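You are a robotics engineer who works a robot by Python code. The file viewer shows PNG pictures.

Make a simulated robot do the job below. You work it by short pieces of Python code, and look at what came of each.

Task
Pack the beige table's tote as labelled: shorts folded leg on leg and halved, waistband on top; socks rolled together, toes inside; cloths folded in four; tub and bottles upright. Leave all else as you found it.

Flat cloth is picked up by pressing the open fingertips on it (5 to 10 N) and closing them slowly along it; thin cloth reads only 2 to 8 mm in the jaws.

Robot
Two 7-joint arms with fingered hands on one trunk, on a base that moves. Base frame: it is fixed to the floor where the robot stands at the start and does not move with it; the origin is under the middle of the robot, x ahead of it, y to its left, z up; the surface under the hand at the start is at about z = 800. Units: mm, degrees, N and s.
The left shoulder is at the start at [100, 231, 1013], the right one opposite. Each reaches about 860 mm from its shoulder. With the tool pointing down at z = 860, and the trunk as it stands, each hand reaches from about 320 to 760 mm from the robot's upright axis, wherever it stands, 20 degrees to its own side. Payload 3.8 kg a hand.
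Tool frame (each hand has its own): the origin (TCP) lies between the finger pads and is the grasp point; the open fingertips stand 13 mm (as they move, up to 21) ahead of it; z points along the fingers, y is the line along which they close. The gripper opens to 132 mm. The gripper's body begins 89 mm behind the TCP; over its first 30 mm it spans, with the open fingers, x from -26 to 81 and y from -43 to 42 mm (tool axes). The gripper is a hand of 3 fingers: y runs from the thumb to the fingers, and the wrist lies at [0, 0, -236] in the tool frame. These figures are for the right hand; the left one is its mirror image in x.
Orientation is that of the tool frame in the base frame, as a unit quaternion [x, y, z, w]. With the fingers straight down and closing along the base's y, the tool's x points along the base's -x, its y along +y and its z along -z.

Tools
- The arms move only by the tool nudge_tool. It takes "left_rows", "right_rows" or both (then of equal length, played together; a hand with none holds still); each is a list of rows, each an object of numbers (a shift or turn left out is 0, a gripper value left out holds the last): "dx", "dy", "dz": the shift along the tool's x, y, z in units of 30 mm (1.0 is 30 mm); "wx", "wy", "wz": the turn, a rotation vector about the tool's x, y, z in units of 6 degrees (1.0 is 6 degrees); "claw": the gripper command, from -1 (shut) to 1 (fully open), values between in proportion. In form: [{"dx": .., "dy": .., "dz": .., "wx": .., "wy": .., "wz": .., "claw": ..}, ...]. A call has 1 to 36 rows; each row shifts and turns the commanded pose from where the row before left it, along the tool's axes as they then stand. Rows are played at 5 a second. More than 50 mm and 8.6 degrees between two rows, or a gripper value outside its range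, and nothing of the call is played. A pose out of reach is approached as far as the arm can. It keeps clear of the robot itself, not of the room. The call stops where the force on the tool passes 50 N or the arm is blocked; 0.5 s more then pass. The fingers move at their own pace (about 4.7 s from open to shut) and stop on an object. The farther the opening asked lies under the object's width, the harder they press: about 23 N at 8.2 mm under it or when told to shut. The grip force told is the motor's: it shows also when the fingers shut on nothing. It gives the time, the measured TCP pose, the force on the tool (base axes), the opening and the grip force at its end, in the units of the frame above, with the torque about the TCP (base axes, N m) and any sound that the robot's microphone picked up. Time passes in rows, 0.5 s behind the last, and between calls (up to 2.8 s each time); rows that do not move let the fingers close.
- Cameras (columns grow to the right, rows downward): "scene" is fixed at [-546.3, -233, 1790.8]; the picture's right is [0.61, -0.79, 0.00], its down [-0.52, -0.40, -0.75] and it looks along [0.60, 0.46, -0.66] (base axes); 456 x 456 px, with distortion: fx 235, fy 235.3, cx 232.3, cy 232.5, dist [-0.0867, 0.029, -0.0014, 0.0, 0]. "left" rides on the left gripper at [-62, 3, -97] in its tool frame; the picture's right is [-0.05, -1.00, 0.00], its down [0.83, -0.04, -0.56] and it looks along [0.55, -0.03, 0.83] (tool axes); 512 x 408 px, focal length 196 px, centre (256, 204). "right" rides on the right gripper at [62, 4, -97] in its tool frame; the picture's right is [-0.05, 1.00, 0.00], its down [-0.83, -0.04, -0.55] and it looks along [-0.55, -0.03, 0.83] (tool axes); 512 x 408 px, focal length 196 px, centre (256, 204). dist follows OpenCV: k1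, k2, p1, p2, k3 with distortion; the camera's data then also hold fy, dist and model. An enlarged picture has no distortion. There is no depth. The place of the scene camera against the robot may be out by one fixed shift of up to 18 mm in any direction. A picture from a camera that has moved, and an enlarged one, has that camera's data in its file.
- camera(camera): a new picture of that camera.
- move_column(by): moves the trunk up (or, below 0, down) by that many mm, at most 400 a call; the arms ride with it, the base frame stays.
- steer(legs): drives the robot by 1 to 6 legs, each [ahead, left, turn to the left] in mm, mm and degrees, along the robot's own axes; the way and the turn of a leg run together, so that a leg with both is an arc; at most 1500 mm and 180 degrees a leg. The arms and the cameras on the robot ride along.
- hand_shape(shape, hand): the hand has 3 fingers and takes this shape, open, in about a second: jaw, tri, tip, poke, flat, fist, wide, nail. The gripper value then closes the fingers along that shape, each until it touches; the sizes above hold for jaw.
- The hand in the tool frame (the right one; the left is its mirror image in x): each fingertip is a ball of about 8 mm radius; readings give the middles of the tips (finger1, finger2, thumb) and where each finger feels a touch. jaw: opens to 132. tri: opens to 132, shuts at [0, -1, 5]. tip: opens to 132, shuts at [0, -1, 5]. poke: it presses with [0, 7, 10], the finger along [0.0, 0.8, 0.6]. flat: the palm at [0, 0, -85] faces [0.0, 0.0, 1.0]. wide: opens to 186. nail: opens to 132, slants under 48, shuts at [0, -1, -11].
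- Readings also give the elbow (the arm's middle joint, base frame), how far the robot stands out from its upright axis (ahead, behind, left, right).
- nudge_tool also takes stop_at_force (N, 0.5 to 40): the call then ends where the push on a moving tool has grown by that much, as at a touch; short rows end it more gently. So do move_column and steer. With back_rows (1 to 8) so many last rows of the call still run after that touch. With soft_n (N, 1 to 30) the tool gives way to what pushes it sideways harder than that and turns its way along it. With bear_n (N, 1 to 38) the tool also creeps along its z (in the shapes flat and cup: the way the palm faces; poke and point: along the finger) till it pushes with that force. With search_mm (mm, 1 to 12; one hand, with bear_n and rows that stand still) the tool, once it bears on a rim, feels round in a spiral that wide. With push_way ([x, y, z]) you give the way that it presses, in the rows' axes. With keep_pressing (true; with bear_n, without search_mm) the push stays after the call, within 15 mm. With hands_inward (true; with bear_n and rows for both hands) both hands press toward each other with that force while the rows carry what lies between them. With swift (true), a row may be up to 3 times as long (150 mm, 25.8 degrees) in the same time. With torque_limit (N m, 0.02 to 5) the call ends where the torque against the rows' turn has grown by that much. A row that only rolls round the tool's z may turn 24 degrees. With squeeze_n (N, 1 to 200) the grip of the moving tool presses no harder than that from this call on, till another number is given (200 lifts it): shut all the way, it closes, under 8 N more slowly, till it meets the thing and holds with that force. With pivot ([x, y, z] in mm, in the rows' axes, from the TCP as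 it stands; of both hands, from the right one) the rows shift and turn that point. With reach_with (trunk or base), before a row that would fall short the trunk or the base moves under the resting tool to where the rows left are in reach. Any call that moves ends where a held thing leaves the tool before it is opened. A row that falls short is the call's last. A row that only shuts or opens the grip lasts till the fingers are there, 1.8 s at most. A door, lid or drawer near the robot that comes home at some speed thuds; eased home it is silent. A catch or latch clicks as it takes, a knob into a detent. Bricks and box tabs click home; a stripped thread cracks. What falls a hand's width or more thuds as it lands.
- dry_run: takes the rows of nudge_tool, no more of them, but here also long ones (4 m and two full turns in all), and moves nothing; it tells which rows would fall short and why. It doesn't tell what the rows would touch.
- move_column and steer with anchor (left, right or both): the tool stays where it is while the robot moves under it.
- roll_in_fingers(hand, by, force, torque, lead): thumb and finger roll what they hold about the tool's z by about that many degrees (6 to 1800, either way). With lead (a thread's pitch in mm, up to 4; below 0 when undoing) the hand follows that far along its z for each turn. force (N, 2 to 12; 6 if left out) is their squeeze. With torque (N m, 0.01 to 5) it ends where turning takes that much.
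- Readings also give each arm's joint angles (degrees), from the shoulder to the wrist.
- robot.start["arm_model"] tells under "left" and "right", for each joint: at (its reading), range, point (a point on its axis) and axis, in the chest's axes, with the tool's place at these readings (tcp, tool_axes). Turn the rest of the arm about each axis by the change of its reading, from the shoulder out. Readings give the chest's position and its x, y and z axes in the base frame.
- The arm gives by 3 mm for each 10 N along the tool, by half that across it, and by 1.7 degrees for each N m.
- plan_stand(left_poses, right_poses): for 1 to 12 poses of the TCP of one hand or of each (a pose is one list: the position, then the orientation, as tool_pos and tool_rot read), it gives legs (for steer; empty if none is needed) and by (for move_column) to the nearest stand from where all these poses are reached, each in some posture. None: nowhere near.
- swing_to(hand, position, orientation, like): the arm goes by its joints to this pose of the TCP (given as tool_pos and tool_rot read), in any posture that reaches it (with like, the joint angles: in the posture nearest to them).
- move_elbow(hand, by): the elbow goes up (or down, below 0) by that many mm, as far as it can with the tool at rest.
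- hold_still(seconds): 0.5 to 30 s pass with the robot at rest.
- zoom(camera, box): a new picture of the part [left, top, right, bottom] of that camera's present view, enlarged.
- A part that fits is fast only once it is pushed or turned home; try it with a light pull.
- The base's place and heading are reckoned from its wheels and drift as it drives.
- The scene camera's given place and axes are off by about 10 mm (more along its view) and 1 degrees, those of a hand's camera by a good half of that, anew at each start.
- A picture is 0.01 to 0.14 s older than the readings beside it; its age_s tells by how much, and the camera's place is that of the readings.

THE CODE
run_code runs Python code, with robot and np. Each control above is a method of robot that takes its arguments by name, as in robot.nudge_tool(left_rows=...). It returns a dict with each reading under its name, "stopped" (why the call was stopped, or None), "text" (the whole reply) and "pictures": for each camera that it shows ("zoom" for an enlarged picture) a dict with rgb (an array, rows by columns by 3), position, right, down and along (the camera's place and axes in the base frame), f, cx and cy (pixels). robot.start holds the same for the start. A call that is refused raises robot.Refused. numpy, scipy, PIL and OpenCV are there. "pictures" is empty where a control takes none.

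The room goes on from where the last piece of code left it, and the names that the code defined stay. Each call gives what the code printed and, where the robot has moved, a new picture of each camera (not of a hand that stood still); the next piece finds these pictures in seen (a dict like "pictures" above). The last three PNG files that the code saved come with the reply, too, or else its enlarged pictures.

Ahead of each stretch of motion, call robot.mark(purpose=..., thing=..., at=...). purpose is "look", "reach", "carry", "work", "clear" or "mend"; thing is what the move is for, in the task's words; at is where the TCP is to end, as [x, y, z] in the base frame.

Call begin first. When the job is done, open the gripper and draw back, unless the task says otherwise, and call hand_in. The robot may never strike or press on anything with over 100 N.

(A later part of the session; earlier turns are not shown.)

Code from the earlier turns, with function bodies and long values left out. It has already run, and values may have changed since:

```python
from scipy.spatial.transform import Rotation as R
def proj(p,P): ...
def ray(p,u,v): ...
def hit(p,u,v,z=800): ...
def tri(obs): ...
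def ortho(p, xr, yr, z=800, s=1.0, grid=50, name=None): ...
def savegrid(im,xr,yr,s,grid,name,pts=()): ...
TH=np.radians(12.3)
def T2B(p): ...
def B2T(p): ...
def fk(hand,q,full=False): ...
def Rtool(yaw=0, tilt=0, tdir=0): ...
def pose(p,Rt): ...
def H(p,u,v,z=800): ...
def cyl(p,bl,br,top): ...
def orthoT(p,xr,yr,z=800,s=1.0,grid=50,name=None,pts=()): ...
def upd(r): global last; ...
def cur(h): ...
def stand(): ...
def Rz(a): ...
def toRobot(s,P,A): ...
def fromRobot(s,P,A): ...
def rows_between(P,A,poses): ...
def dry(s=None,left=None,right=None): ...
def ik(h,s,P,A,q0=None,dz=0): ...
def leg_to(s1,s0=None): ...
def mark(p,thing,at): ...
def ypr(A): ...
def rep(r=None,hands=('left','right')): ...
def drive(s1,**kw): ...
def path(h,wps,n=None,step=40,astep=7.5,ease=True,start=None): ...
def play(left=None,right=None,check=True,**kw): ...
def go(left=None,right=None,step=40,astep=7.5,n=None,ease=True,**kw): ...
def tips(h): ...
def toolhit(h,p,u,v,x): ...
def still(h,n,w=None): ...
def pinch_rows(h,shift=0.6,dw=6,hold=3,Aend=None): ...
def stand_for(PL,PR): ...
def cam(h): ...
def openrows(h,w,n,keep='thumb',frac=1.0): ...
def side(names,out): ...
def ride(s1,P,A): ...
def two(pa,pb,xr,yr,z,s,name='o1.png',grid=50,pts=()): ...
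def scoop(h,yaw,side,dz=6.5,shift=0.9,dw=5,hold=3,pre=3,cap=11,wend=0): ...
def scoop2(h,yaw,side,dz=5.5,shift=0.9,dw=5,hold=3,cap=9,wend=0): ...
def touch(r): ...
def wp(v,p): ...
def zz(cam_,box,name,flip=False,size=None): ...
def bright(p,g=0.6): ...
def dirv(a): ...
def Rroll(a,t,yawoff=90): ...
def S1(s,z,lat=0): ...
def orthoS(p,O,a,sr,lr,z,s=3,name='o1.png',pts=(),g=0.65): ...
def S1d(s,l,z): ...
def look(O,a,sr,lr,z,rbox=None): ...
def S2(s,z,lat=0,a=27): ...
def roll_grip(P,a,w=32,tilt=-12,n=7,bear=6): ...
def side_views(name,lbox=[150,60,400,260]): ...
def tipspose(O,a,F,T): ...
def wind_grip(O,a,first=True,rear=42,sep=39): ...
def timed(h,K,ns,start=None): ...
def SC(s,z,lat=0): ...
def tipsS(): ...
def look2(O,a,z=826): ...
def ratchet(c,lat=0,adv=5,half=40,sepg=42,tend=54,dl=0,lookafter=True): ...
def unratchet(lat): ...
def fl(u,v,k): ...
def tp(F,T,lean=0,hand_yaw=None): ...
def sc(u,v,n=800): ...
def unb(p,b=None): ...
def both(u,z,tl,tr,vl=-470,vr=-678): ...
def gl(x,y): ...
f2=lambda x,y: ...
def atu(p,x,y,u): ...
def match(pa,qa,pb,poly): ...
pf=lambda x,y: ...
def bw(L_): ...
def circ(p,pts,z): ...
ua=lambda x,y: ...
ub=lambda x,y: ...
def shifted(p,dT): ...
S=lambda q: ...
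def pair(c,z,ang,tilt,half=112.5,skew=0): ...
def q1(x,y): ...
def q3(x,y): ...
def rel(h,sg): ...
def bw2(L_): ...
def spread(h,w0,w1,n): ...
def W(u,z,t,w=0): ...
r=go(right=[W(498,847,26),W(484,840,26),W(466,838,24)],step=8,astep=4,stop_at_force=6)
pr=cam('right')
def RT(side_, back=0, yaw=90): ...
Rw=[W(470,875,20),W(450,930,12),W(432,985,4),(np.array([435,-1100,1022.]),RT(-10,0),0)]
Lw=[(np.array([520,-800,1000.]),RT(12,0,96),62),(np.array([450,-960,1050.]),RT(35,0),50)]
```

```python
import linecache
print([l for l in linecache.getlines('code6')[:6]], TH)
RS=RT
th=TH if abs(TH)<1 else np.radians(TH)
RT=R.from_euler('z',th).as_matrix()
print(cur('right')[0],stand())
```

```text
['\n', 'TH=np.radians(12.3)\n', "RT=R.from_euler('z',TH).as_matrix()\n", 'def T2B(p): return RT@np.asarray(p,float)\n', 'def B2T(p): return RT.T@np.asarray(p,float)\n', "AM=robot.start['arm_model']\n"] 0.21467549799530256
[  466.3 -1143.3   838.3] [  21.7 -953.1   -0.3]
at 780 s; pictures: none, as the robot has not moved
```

```python
Rw=[W(470,875,20),W(450,930,12),W(432,985,4),(np.array([435,-1100,1022.]),RS(-10,0),0)]
Lw=[(np.array([520,-800,1000.]),RS(12,0,96),62),(np.array([450,-960,1050.]),RS(35,0),50)]
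print(dry(None,left=[Lw[0][:2],Lw[1][:2],(np.array([445,-1052,1012.]),RS(35,0))],right=[Rw[1][:2],Rw[3][:2],Rw[3][:2]])[:600])
def both(u,z,b,vc=-1143,d=84,sl=22,sr=8): return (np.array([u,vc+d/2,z],float),RS(sl,b),0),(np.array([u,vc-d/2,z],float),RS(-sr,b),0)
seq=[both(435,1022,0,-1090),both(330,1012,3),both(290,985,10),both(290,935,20),both(350,905,30),both(440,880,30),both(486,843,24)]
for s in (None,(-10,-1060,0)):
    print(s,dry(s,left=[q[0][:2] for q in seq],right=[q[1][:2] for q in seq])[:900])
```

```text
every row is in reach
left fingertips at the last pose, as now bent (base frame): [[616.0, -936.0, 1001.0], [620.0, -955.0, 1015.0], [703.0, -926.0, 1009.0]]
right fingertips at the last pose, as now bent (base frame): [[655.0, -995.0, 1017.0], [650.0, -972.0, 1021.0], [663.0, -981.0, 1021.0]]
None every row is in reach
left fingertips at the last pose, as now bent (base frame): [[666.0, -972.0, 852.0], [674.0, -993.0, 860.0], [748.0, -965.0, 822.0]]
right fingertips at the last pose, as now bent (base frame): [[722.0, -1067.0, 841.0], [719.0, -1043.0, 844.0], [731.0, -1053.0, 840.0]]
(-10, -1060, 0) every row is in reach
left fingertips at the last pose, as now bent (base frame): [[674.0, -863.0, 852.0], [682.0, -884.0, 860.0], [756.0, -857.0, 822.0]]
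right fingertips at the last pose, as now bent (base frame): [[730.0, -958.0, 842.0], [726.0, -935.0, 845.0], [739.0, -944.0, 841.0]]
at 780 s; pictures: scene
```

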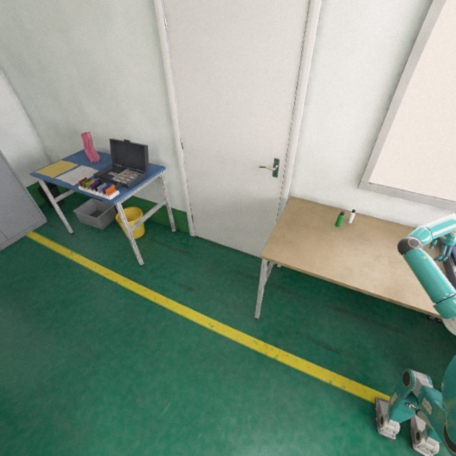

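```python
mark('mend','red cloth',Rw[-1][0])
r=go(left=[Lw[0],(np.array([445,-985,1048.]),RS(35,0),46)],right=Rw,step=22,astep=5);rep(r,('left','right'))
zl=zz('left',[110,130,410,370],'o1.png',size=(1000,800),flip=True)
zr=zz('right',[110,40,410,340],'o2.png',size=(900,900))
```

```text
t 783.8 stopped: None []
  left [ 445.6 -984.8 1047.7] yaw/tilt/dir [ 90.3  35.  -89.5] w 45.6 g 0.1 F [ 0.6 -0.1 -0.7] q [132.  59. -53. 108. -62.  79.  88.]
  right [  433.7 -1100.4  1022.1] yaw/tilt/dir [90.4 10.  90.1] w 4.8 g 23.2 F [-0.7 -0.2 -0.8] q [ 144.   79.  -69.  113.  127.  -98. -107.]
  stand [  21.7 -953.1   -0.3]
at 784 s; pictures: scene, right, left, o1.png, o2.png
```

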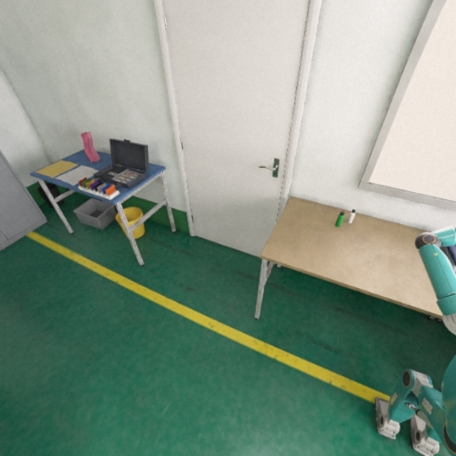

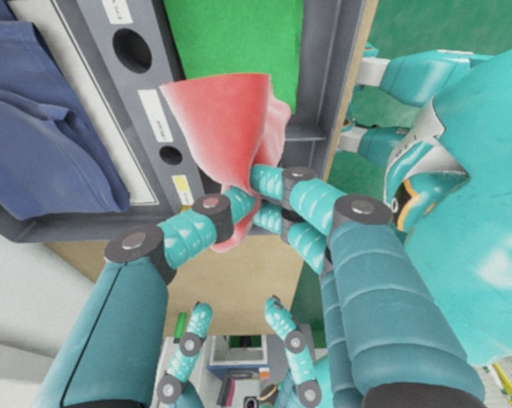

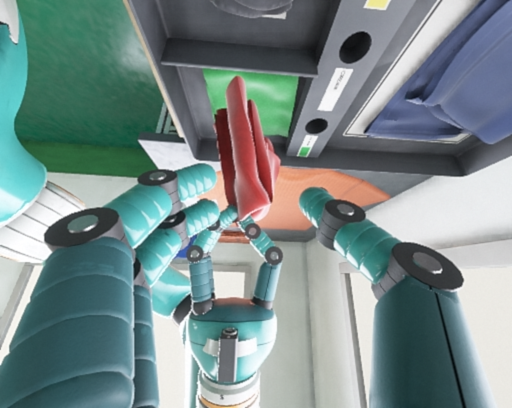

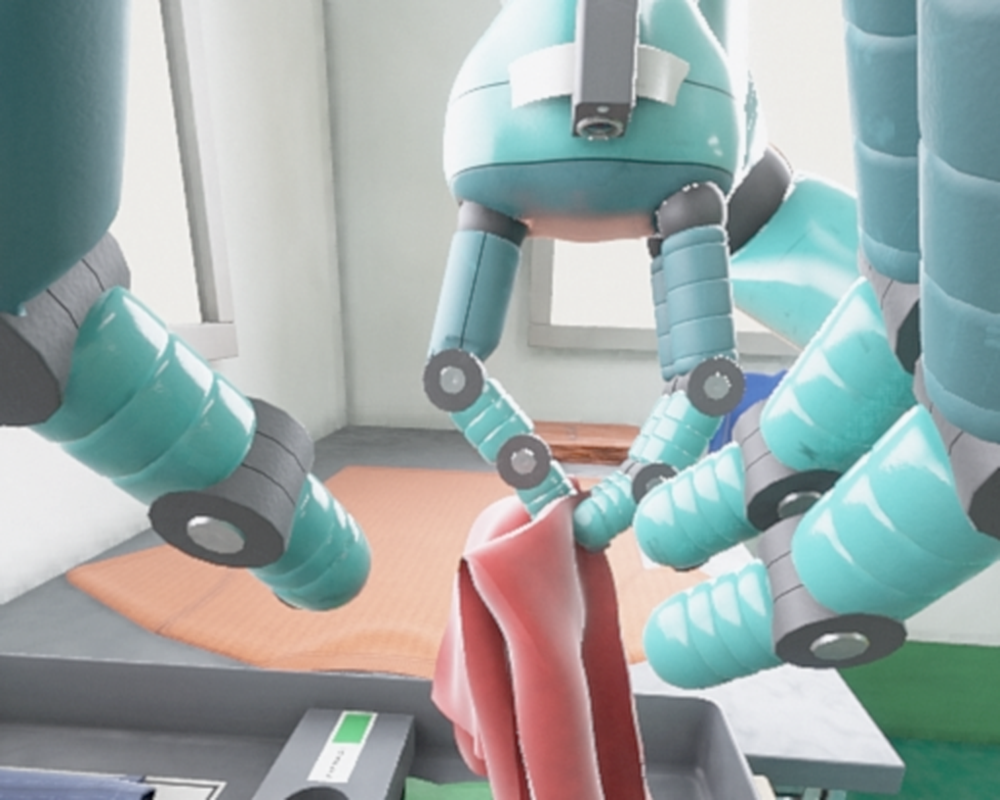

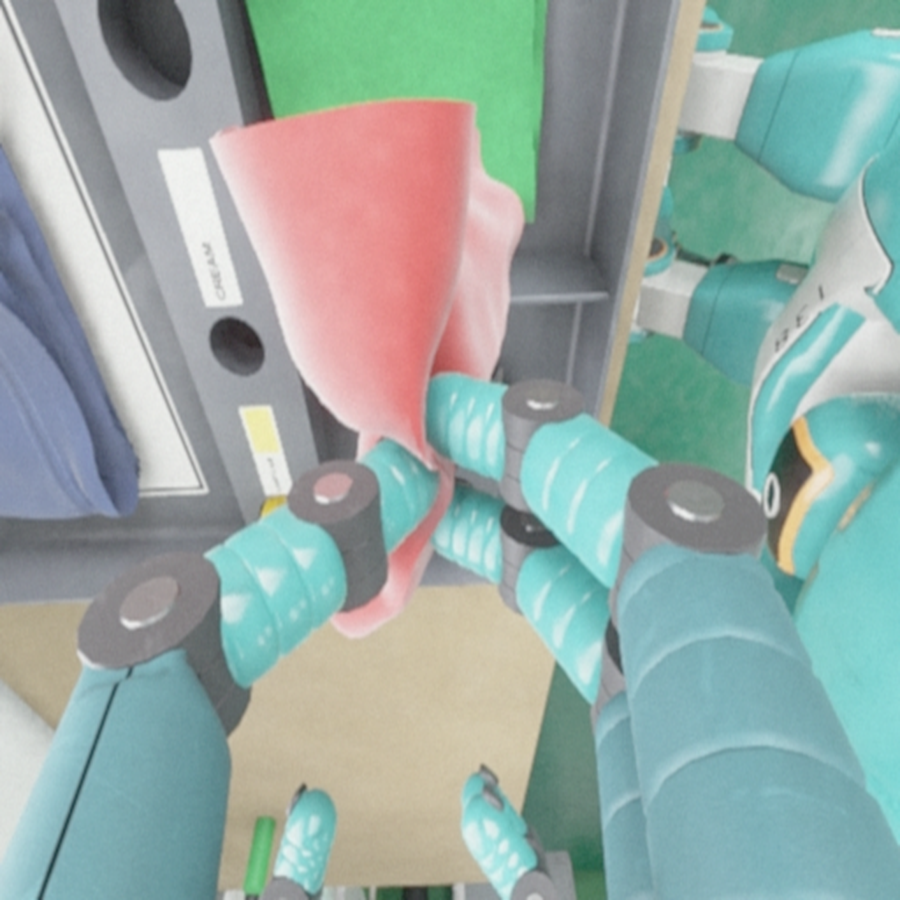

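```python
zl=zz('left',[165,65,325,235],'o1.png',size=(960,1020),flip=True)
zr=zz('right',[200,190,280,270],'o2.png',size=(800,800))
print(zl['rgb'].shape,zr['rgb'].shape)
pl=cam('left');pr=cam('right')
for a,b in (((271,203),(223,251)),((262,207),(235,246)),((248,216),(250,215))):
    X,e=tri([(pl,*a),(pr,*b)]);print(B2T(X),e)
```

```text
(408, 512, 3) (408, 512, 3)
[  461.6 -1048.8  1023.4] [0.16406170218587188, 0.16406170218591518]
[  452.5 -1056.5  1024.7] [1.3979702832108225, 1.3979702832108574]
[  439.1 -1089.2  1024.3] [1.3385432583112342, 1.3385432583109804]
at 784 s; pictures: o1.png, o2.png
```

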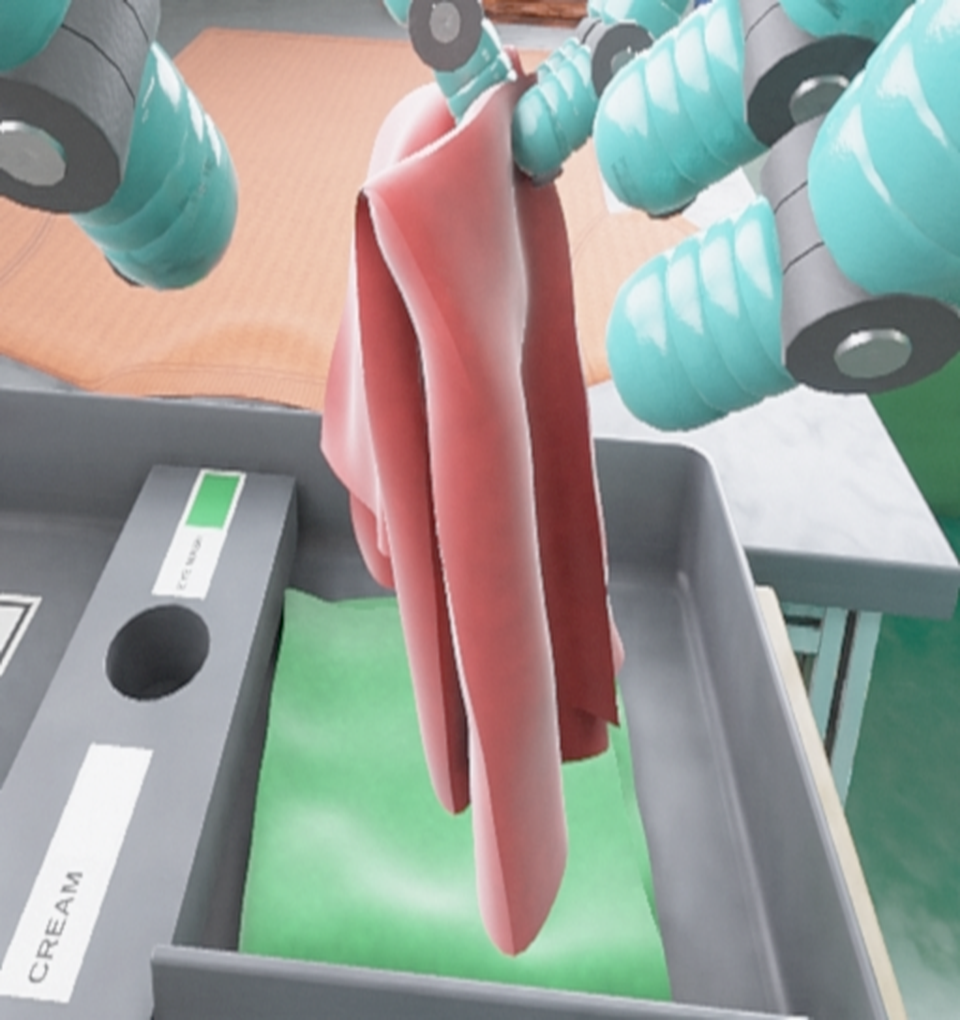

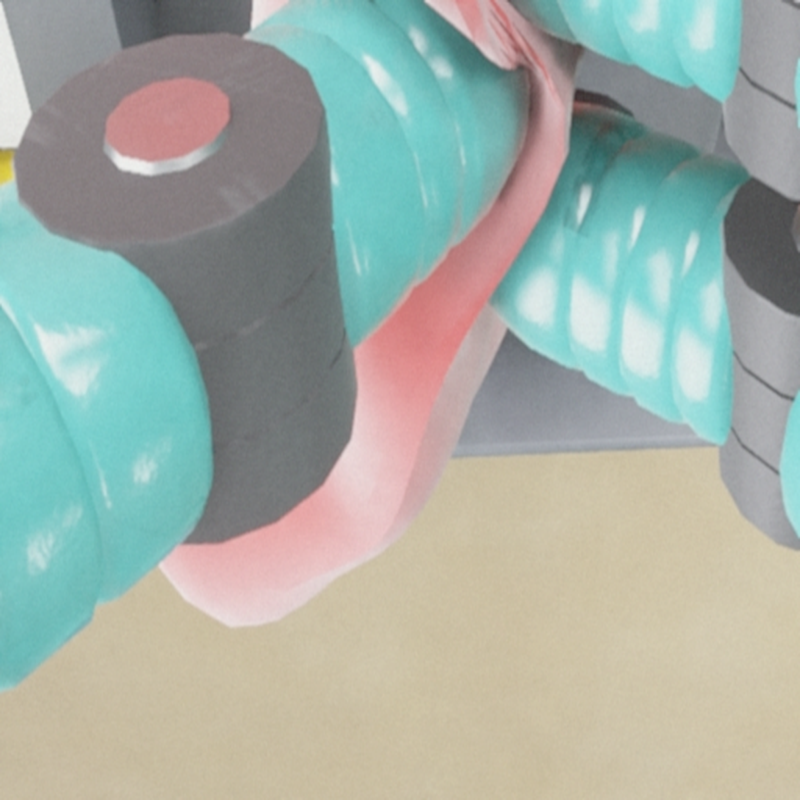

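```python
pl0=pl;zl0=zl
P=np.array([455,-1030,1027.]);A=RS(47,0,84)
r=go(left=[(P,A,36)],step=14,astep=4);rep(r,('left','right'))
zl=zz('left',[176,110,336,280],'o1.png',size=(960,1020),flip=True)
zr=zz('right',[160,180,320,340],'o2.png',size=(900,900))
print(tips('left'),tips('right'))
```

```text
t 785.9 stopped: None []
  left [  454.7 -1030.3  1028. ] yaw/tilt/dir [ 85.7  47.1 -90.6] w 34.4 g 0.1 F [ 0.6 -0.5 -0.6] q [123.  57. -51. 111. -68.  65.  81.]
  right [  433.6 -1100.8  1022. ] yaw/tilt/dir [90.4 10.  90.1] w 4.8 g 22.8 F [-0.7 -0.3 -0.7] q [ 144.   79.  -69.  113.  127.  -98. -107.]
  stand [  21.7 -953.1   -0.3]
[array([  430.6, -1025. ,  1014. ]), array([  427.6, -1040.7,  1031. ]), array([  481.6, -1035.8,  1026.9])] [array([  428. , -1112.4,  1016.6]), array([  428.1, -1088.9,  1021.5]), array([  438.3, -1100.8,  1020.8])]
at 786 s; pictures: scene, left, o1.png, o2.png
```

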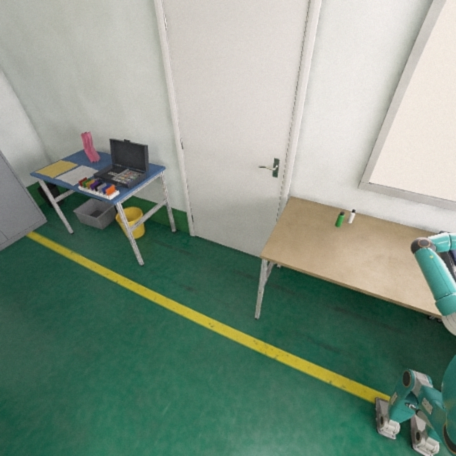

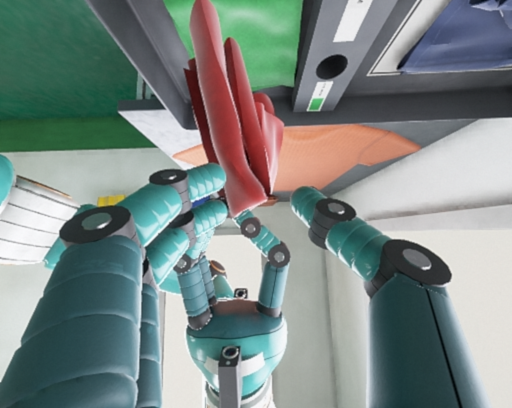

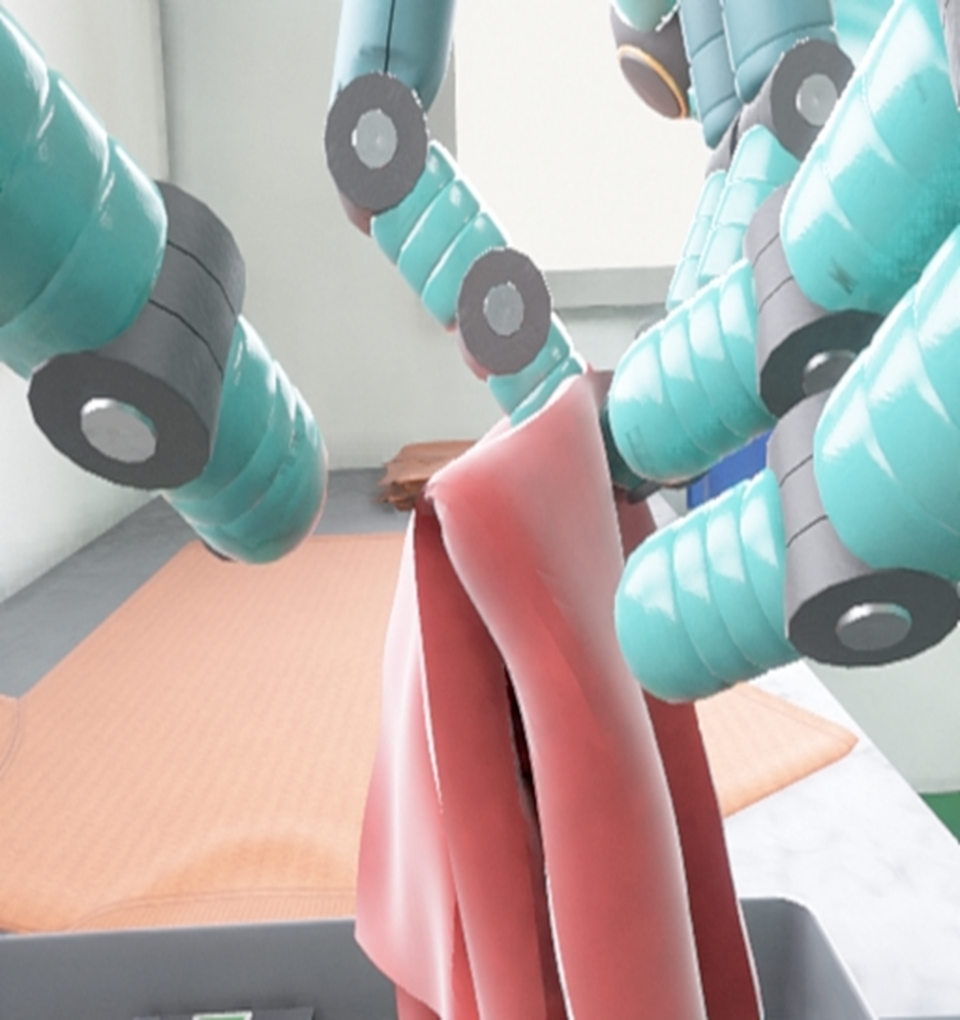

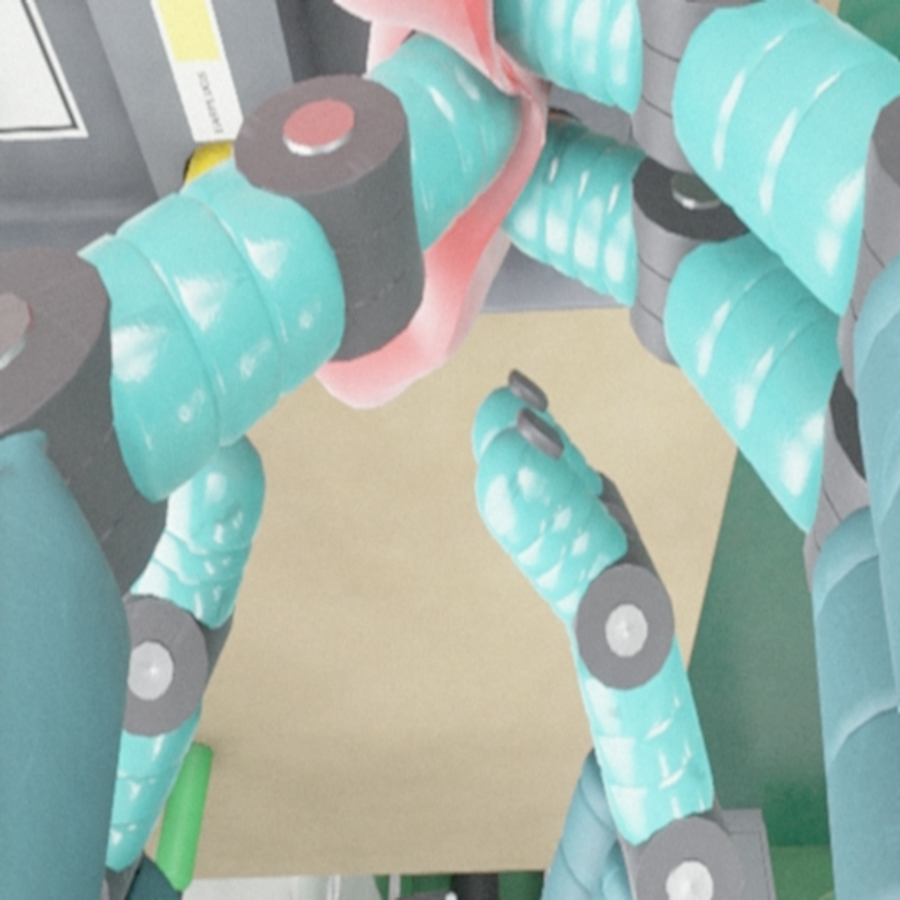

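```python
def n(x,y): return (512-x*512/960,408-y*408/1020)
for nm,a,b in (('apex',(365,193),(428,490)),('ridge top',(508,82),(582,375)),('R thumb joint',(443,22),(503,308))):
    X,e=tri([(zl0,*n(*a)),(zl,*n(*b))]);print(nm,B2T(X),e)
X,e=tri([(zl,*n(428,490)),(pr,223,251)]);print(B2T(X),e)
pl=cam('left')
X,e=tri([(pl0,236,76),(pl,203,-3)]);print('tail',B2T(X),e)
```

```text
apex [  461.7 -1049.9  1023. ] [0.2971830503807026, 0.29718305038077925]
ridge top [  431.1 -1089.6  1031.3] [0.7851201229258693, 0.7851201229258655]
R thumb joint [  447.1 -1088.1  1042.1] [0.20433536466873445, 0.20433536466869354]
[  461.7 -1048.5  1023.3] [0.25093710809443237, 0.2509371080945322]
tail [  419.9 -1034.1   873.8] [1.0720798100683746, 1.072079810068539]
at 786 s; pictures: none, as the robot has not moved
```

```python
A=RS(45,0,78);P=np.array([450,-1059,1009.])
r=play(left=timed('left',[(np.array([453,-1046,1017.]),RS(46,0,81),32),(P,A,30),(P,A,0),(P,A,0)],[2,3,5,3]),stop_at_force=6);rep(r,('left','right'))
zl=zz('left',[156,110,356,270],'o1.png',size=(1000,800),flip=True)
zr=zz('right',[150,150,350,310],'o2.png',size=(1000,800))
```

```text
t 790.1 stopped: None []
  left [  449.9 -1059.3  1008.3] yaw/tilt/dir [ 81.4  44.9 -89.7] w 7.8 g 23.2 F [-1.  -1.2 -0.6] q [125.  52. -54. 110. -74.  64.  80.]
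  right [  434.2 -1100.7  1021.9] yaw/tilt/dir [90.2  9.9 89.6] w 4.6 g 23.2 F [ 0.6  0.7 -0.8] q [ 144.   79.  -69.  113.  127.  -98. -107.]
  stand [  21.7 -953.1   -0.3]
at 790 s; pictures: scene, left, o1.png, o2.png
```

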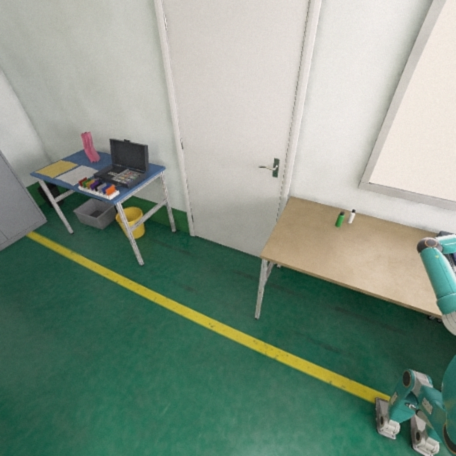

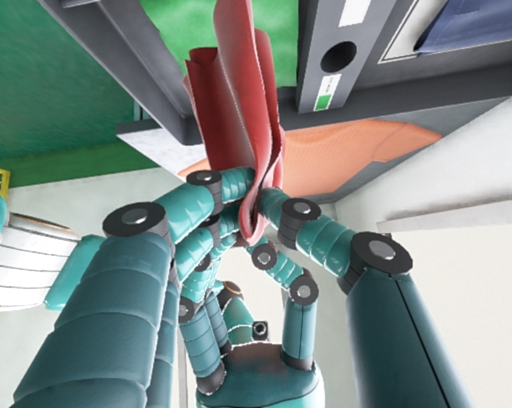

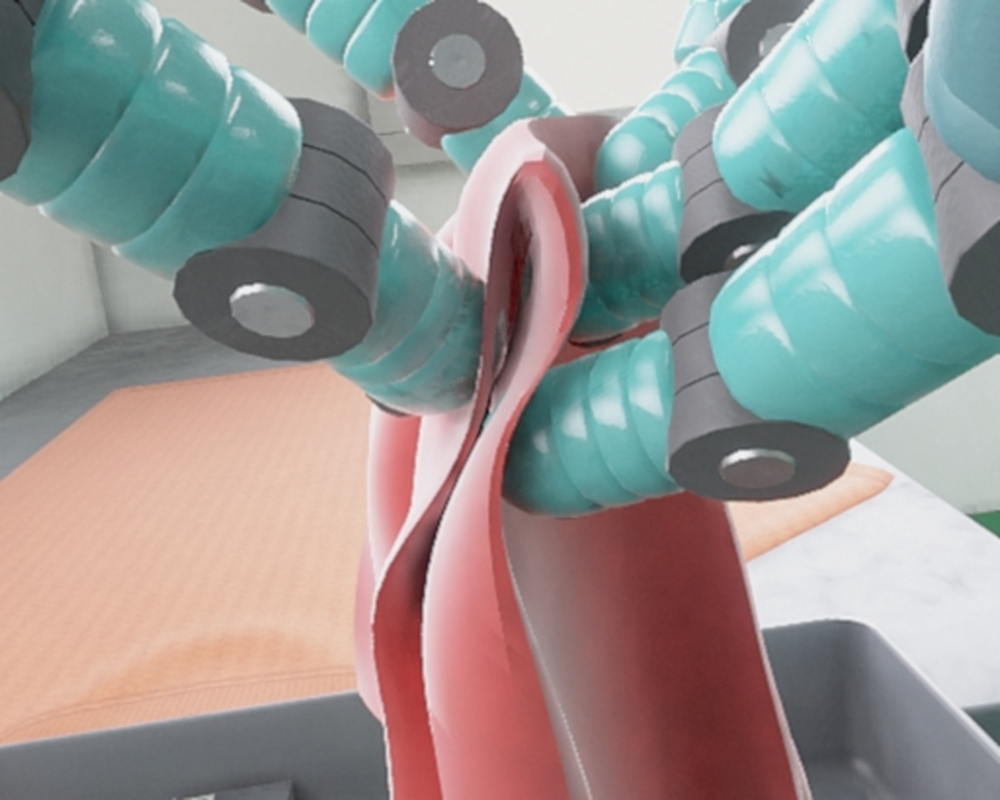

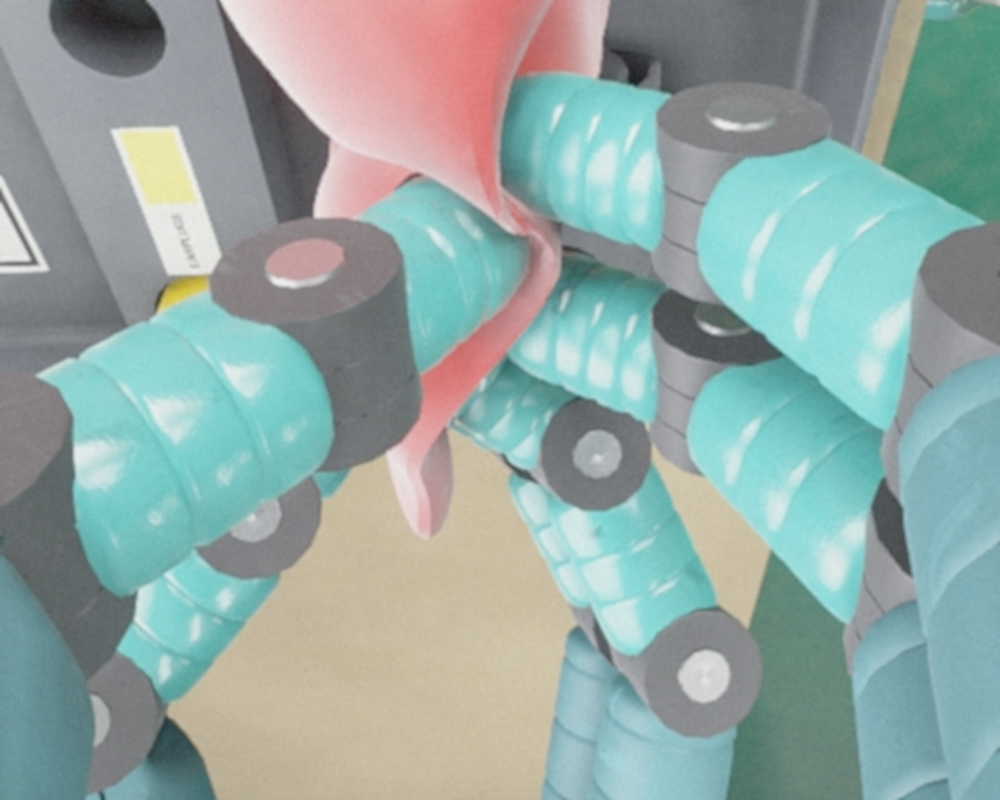

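```python
P0,A0=cur('right')
rows=[(P0,A0,0)]*2+timed('right',[(np.array([440,-1118,1019.]),RS(-10,0),0),(np.array([446,-1136,1015.]),RS(-10,0),0)],[4,4])
r=play(right=rows,squeeze_n=1.5,stop_at_force=8);rep(r,('left','right'))
zl=zz('left',[156,110,356,270],'o1.png',size=(1000,800),flip=True)
zr=zz('right',[110,60,410,300],'o2.png',size=(1000,800))
```

```text
t 792.6 stopped: None []
  left [  450.  -1059.9  1008.1] yaw/tilt/dir [ 81.5  44.9 -89.8] w 6.0 g 22.8 F [ 0.9 -3.5 -0.5] q [125.  52. -54. 110. -74.  64.  80.]
  right [  446.1 -1135.5  1014.6] yaw/tilt/dir [90.   9.9 89.5] w 0.0 g 1.5 F [-1.2  2.9 -0.3] q [ 140.   84.  -68.  112.  126. -100. -113.]
  stand [  21.7 -953.1   -0.3]
at 793 s; pictures: scene, right, o1.png, o2.png
```

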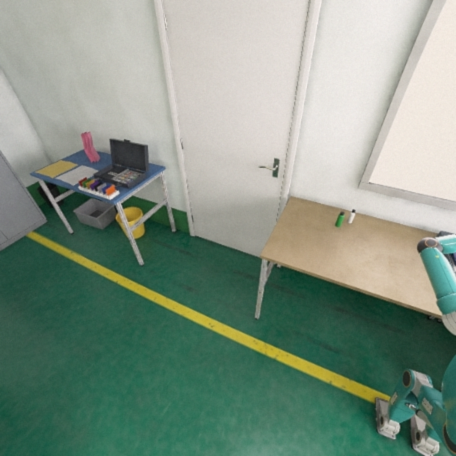

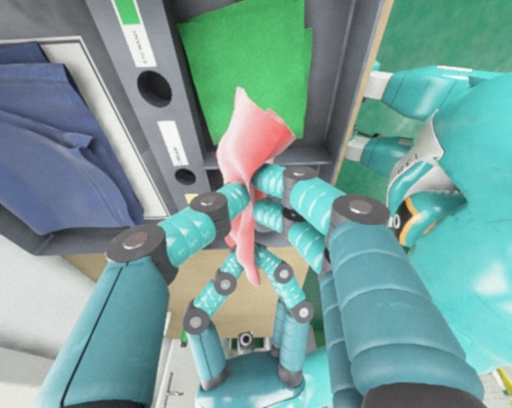

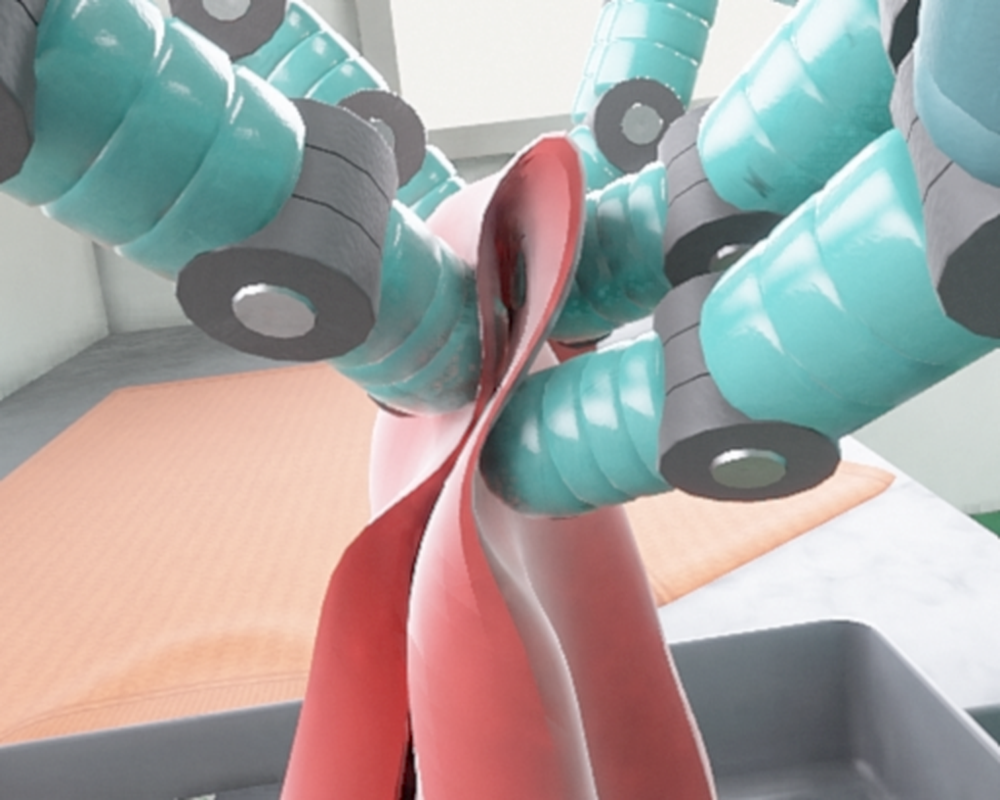

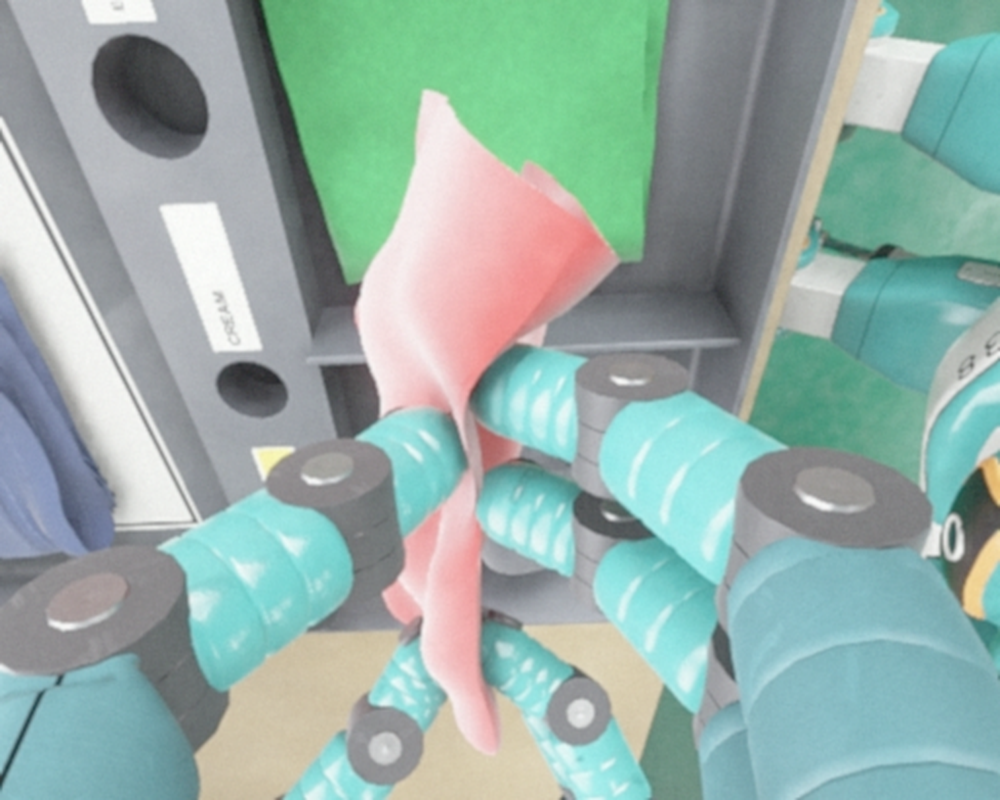

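```python
zr=zz('right',[190,75,330,215],'o2.png',size=(1000,800))
zl=zz('left',[130,0,400,215],'o1.png',size=(1000,800),flip=True)
print(tips('right'))
```

```text
[array([  438.1, -1146.7,  1008.2]), array([  438. , -1122.9,  1011.7]), array([  454.9, -1135.3,  1010.6])]
at 793 s; pictures: o2.png, o1.png
```

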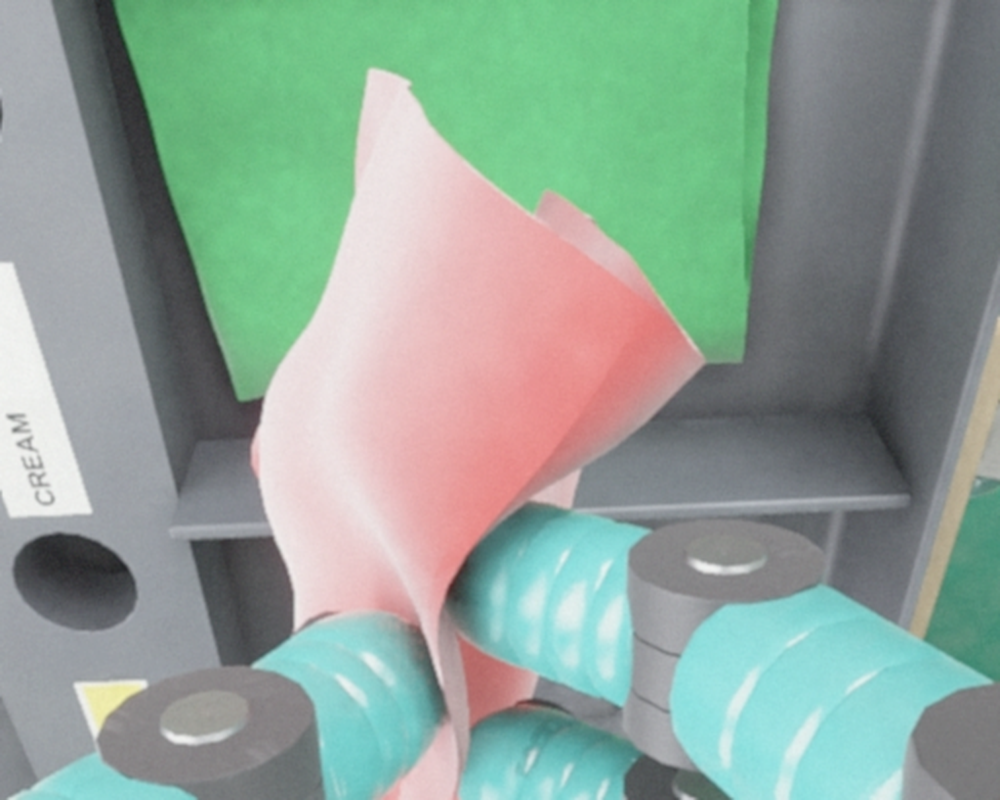

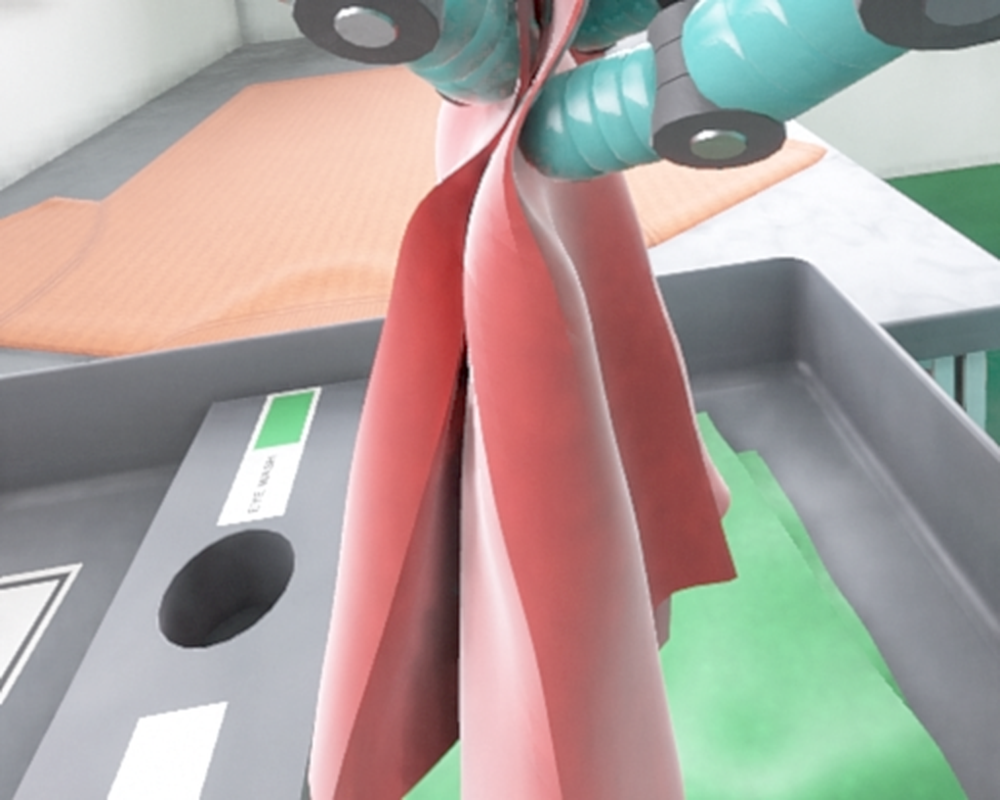

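```python
P0,A0=cur('right')
rows=[(P0,A0,0)]*3+[(P0+[0,3,0],A0,0)]*2
r=play(right=rows,squeeze_n=14);rep(r,('left','right'))
zr=zz('right',[170,70,350,310],'o2.png',size=(1000,800))
zl=zz('left',[130,0,400,215],'o1.png',size=(1000,800),flip=True)
```

```text
t 794.5 stopped: None []
  left [  450.2 -1059.6  1008.1] yaw/tilt/dir [ 81.4  44.8 -89.8] w 6.0 g 23.1 F [ 0.7 -2.5 -0.8] q [125.  52. -54. 110. -74.  64.  80.]
  right [  446.2 -1133.   1014.4] yaw/tilt/dir [89.8  9.9 89.4] w 0.0 g 13.8 F [-1.1  1.8 -0.6] q [ 140.   83.  -68.  112.  126. -100. -112.]
  stand [  21.7 -953.1   -0.3]
at 795 s; pictures: scene, o2.png, o1.png
```

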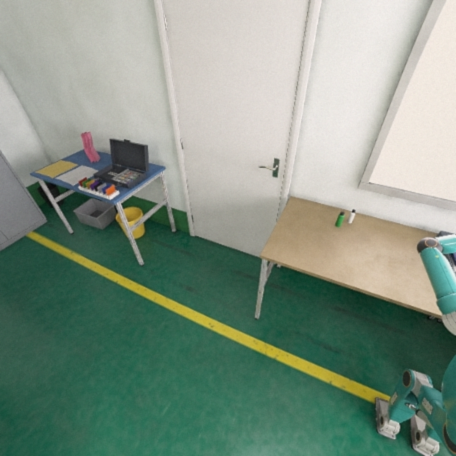

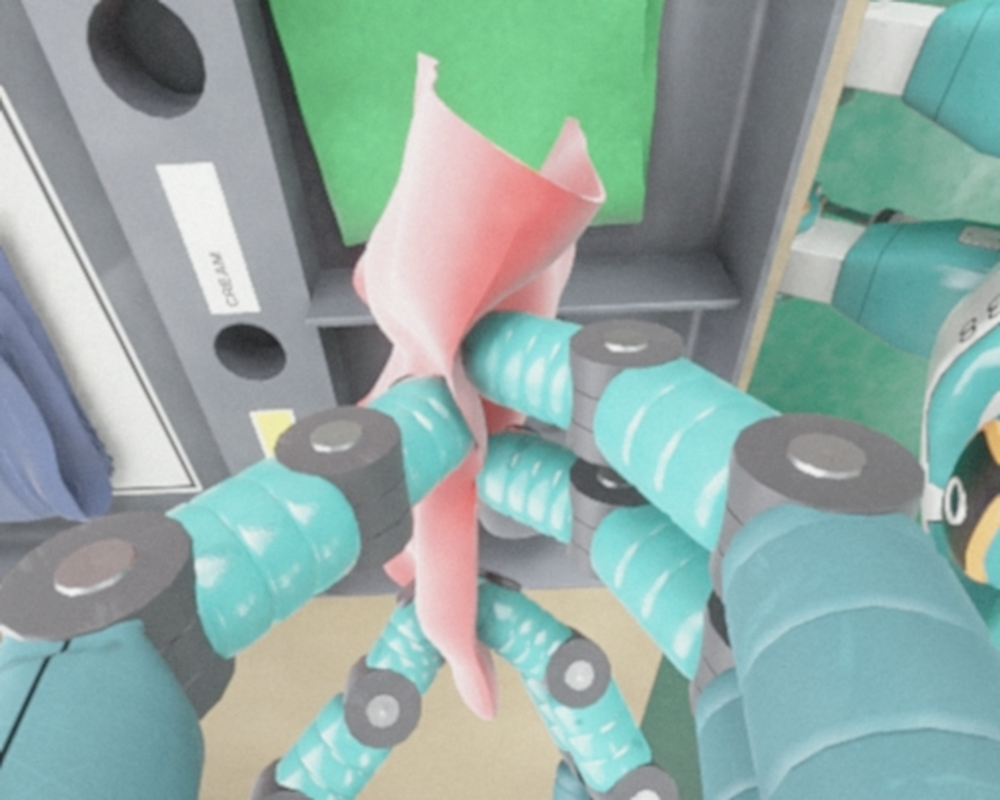

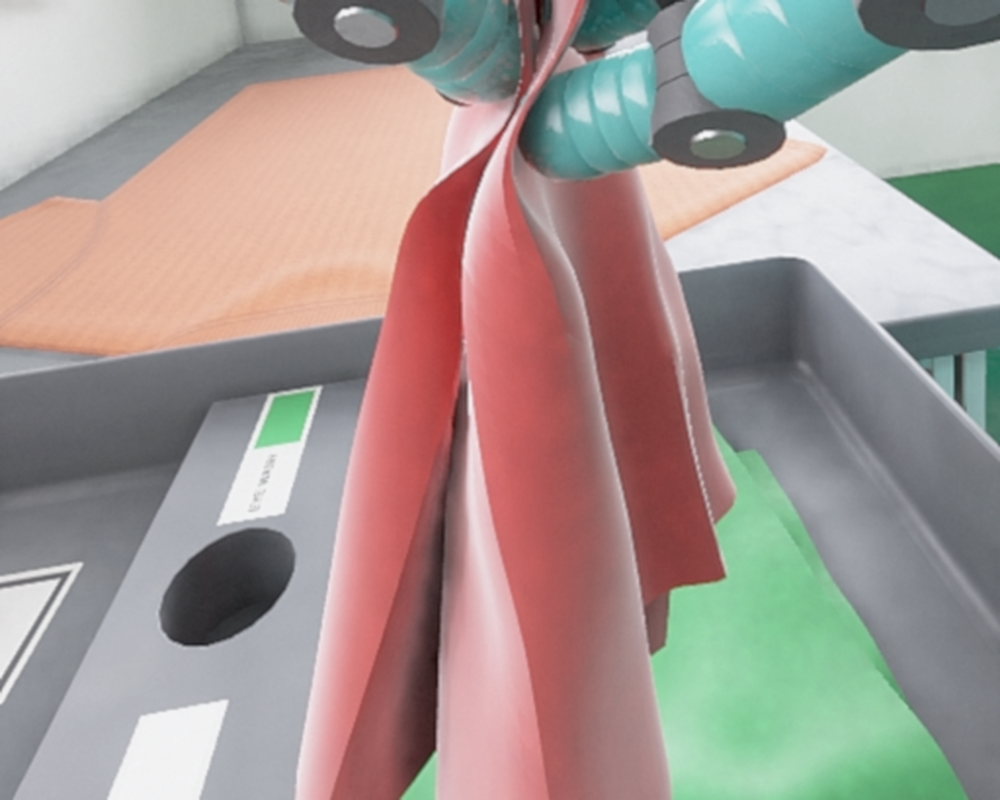

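```python
def two_p(u,z,b,v=-1092,sl=34,yl=87):
    Q=R.from_euler('y',b,degrees=True).as_matrix();Pl=np.array([u,v,z],float)
    return (Pl,RS(sl,b,yl),0),(Pl+Q@np.array([-2,-72.5,6]),RS(-10,b),0)
seq=[two_p(370,1018,2,-1080,40,83),two_p(298,1003,6),two_p(288,962,11),two_p(305,924,17),two_p(352,908,23),two_p(410,900,25),two_p(452,882,25),two_p(478,864,24)]
print(dry(None,left=[q[0][:2] for q in seq],right=[q[1][:2] for q in seq])[:500].split('\n')[0])
mark('carry','red cloth',seq[-1][1][0])
r=go(left=[q[0] for q in seq[:6]],right=[q[1] for q in seq[:6]],step=14,astep=4);rep(r,('left','right'))
zr=zz('right',[130,20,480,330],'o2.png',size=(1000,800))
zl=zz('left',[80,0,430,280],'o1.png',size=(1000,800),flip=True)
```

```text
every row is in reach
t 801.0 stopped: None []
  left [  409.1 -1092.4   900.2] yaw/tilt/dir [  87.2   41.2 -122.1] w 5.8 g 23.2 F [ 0.5 -1.8 -0.7] q [119.  40. -62. 100. -63.  68.  90.]
  right [  410.4 -1163.7   906.7] yaw/tilt/dir [ 90.3  26.7 157.4] w 0.0 g 14.5 F [-0.9  0.8 -0.7] q [ 128.   85.  -80.  112.  134.  -98. -120.]
  stand [  21.7 -953.1   -0.3]
at 802 s; pictures: scene, right, left, o2.png, o1.png
```

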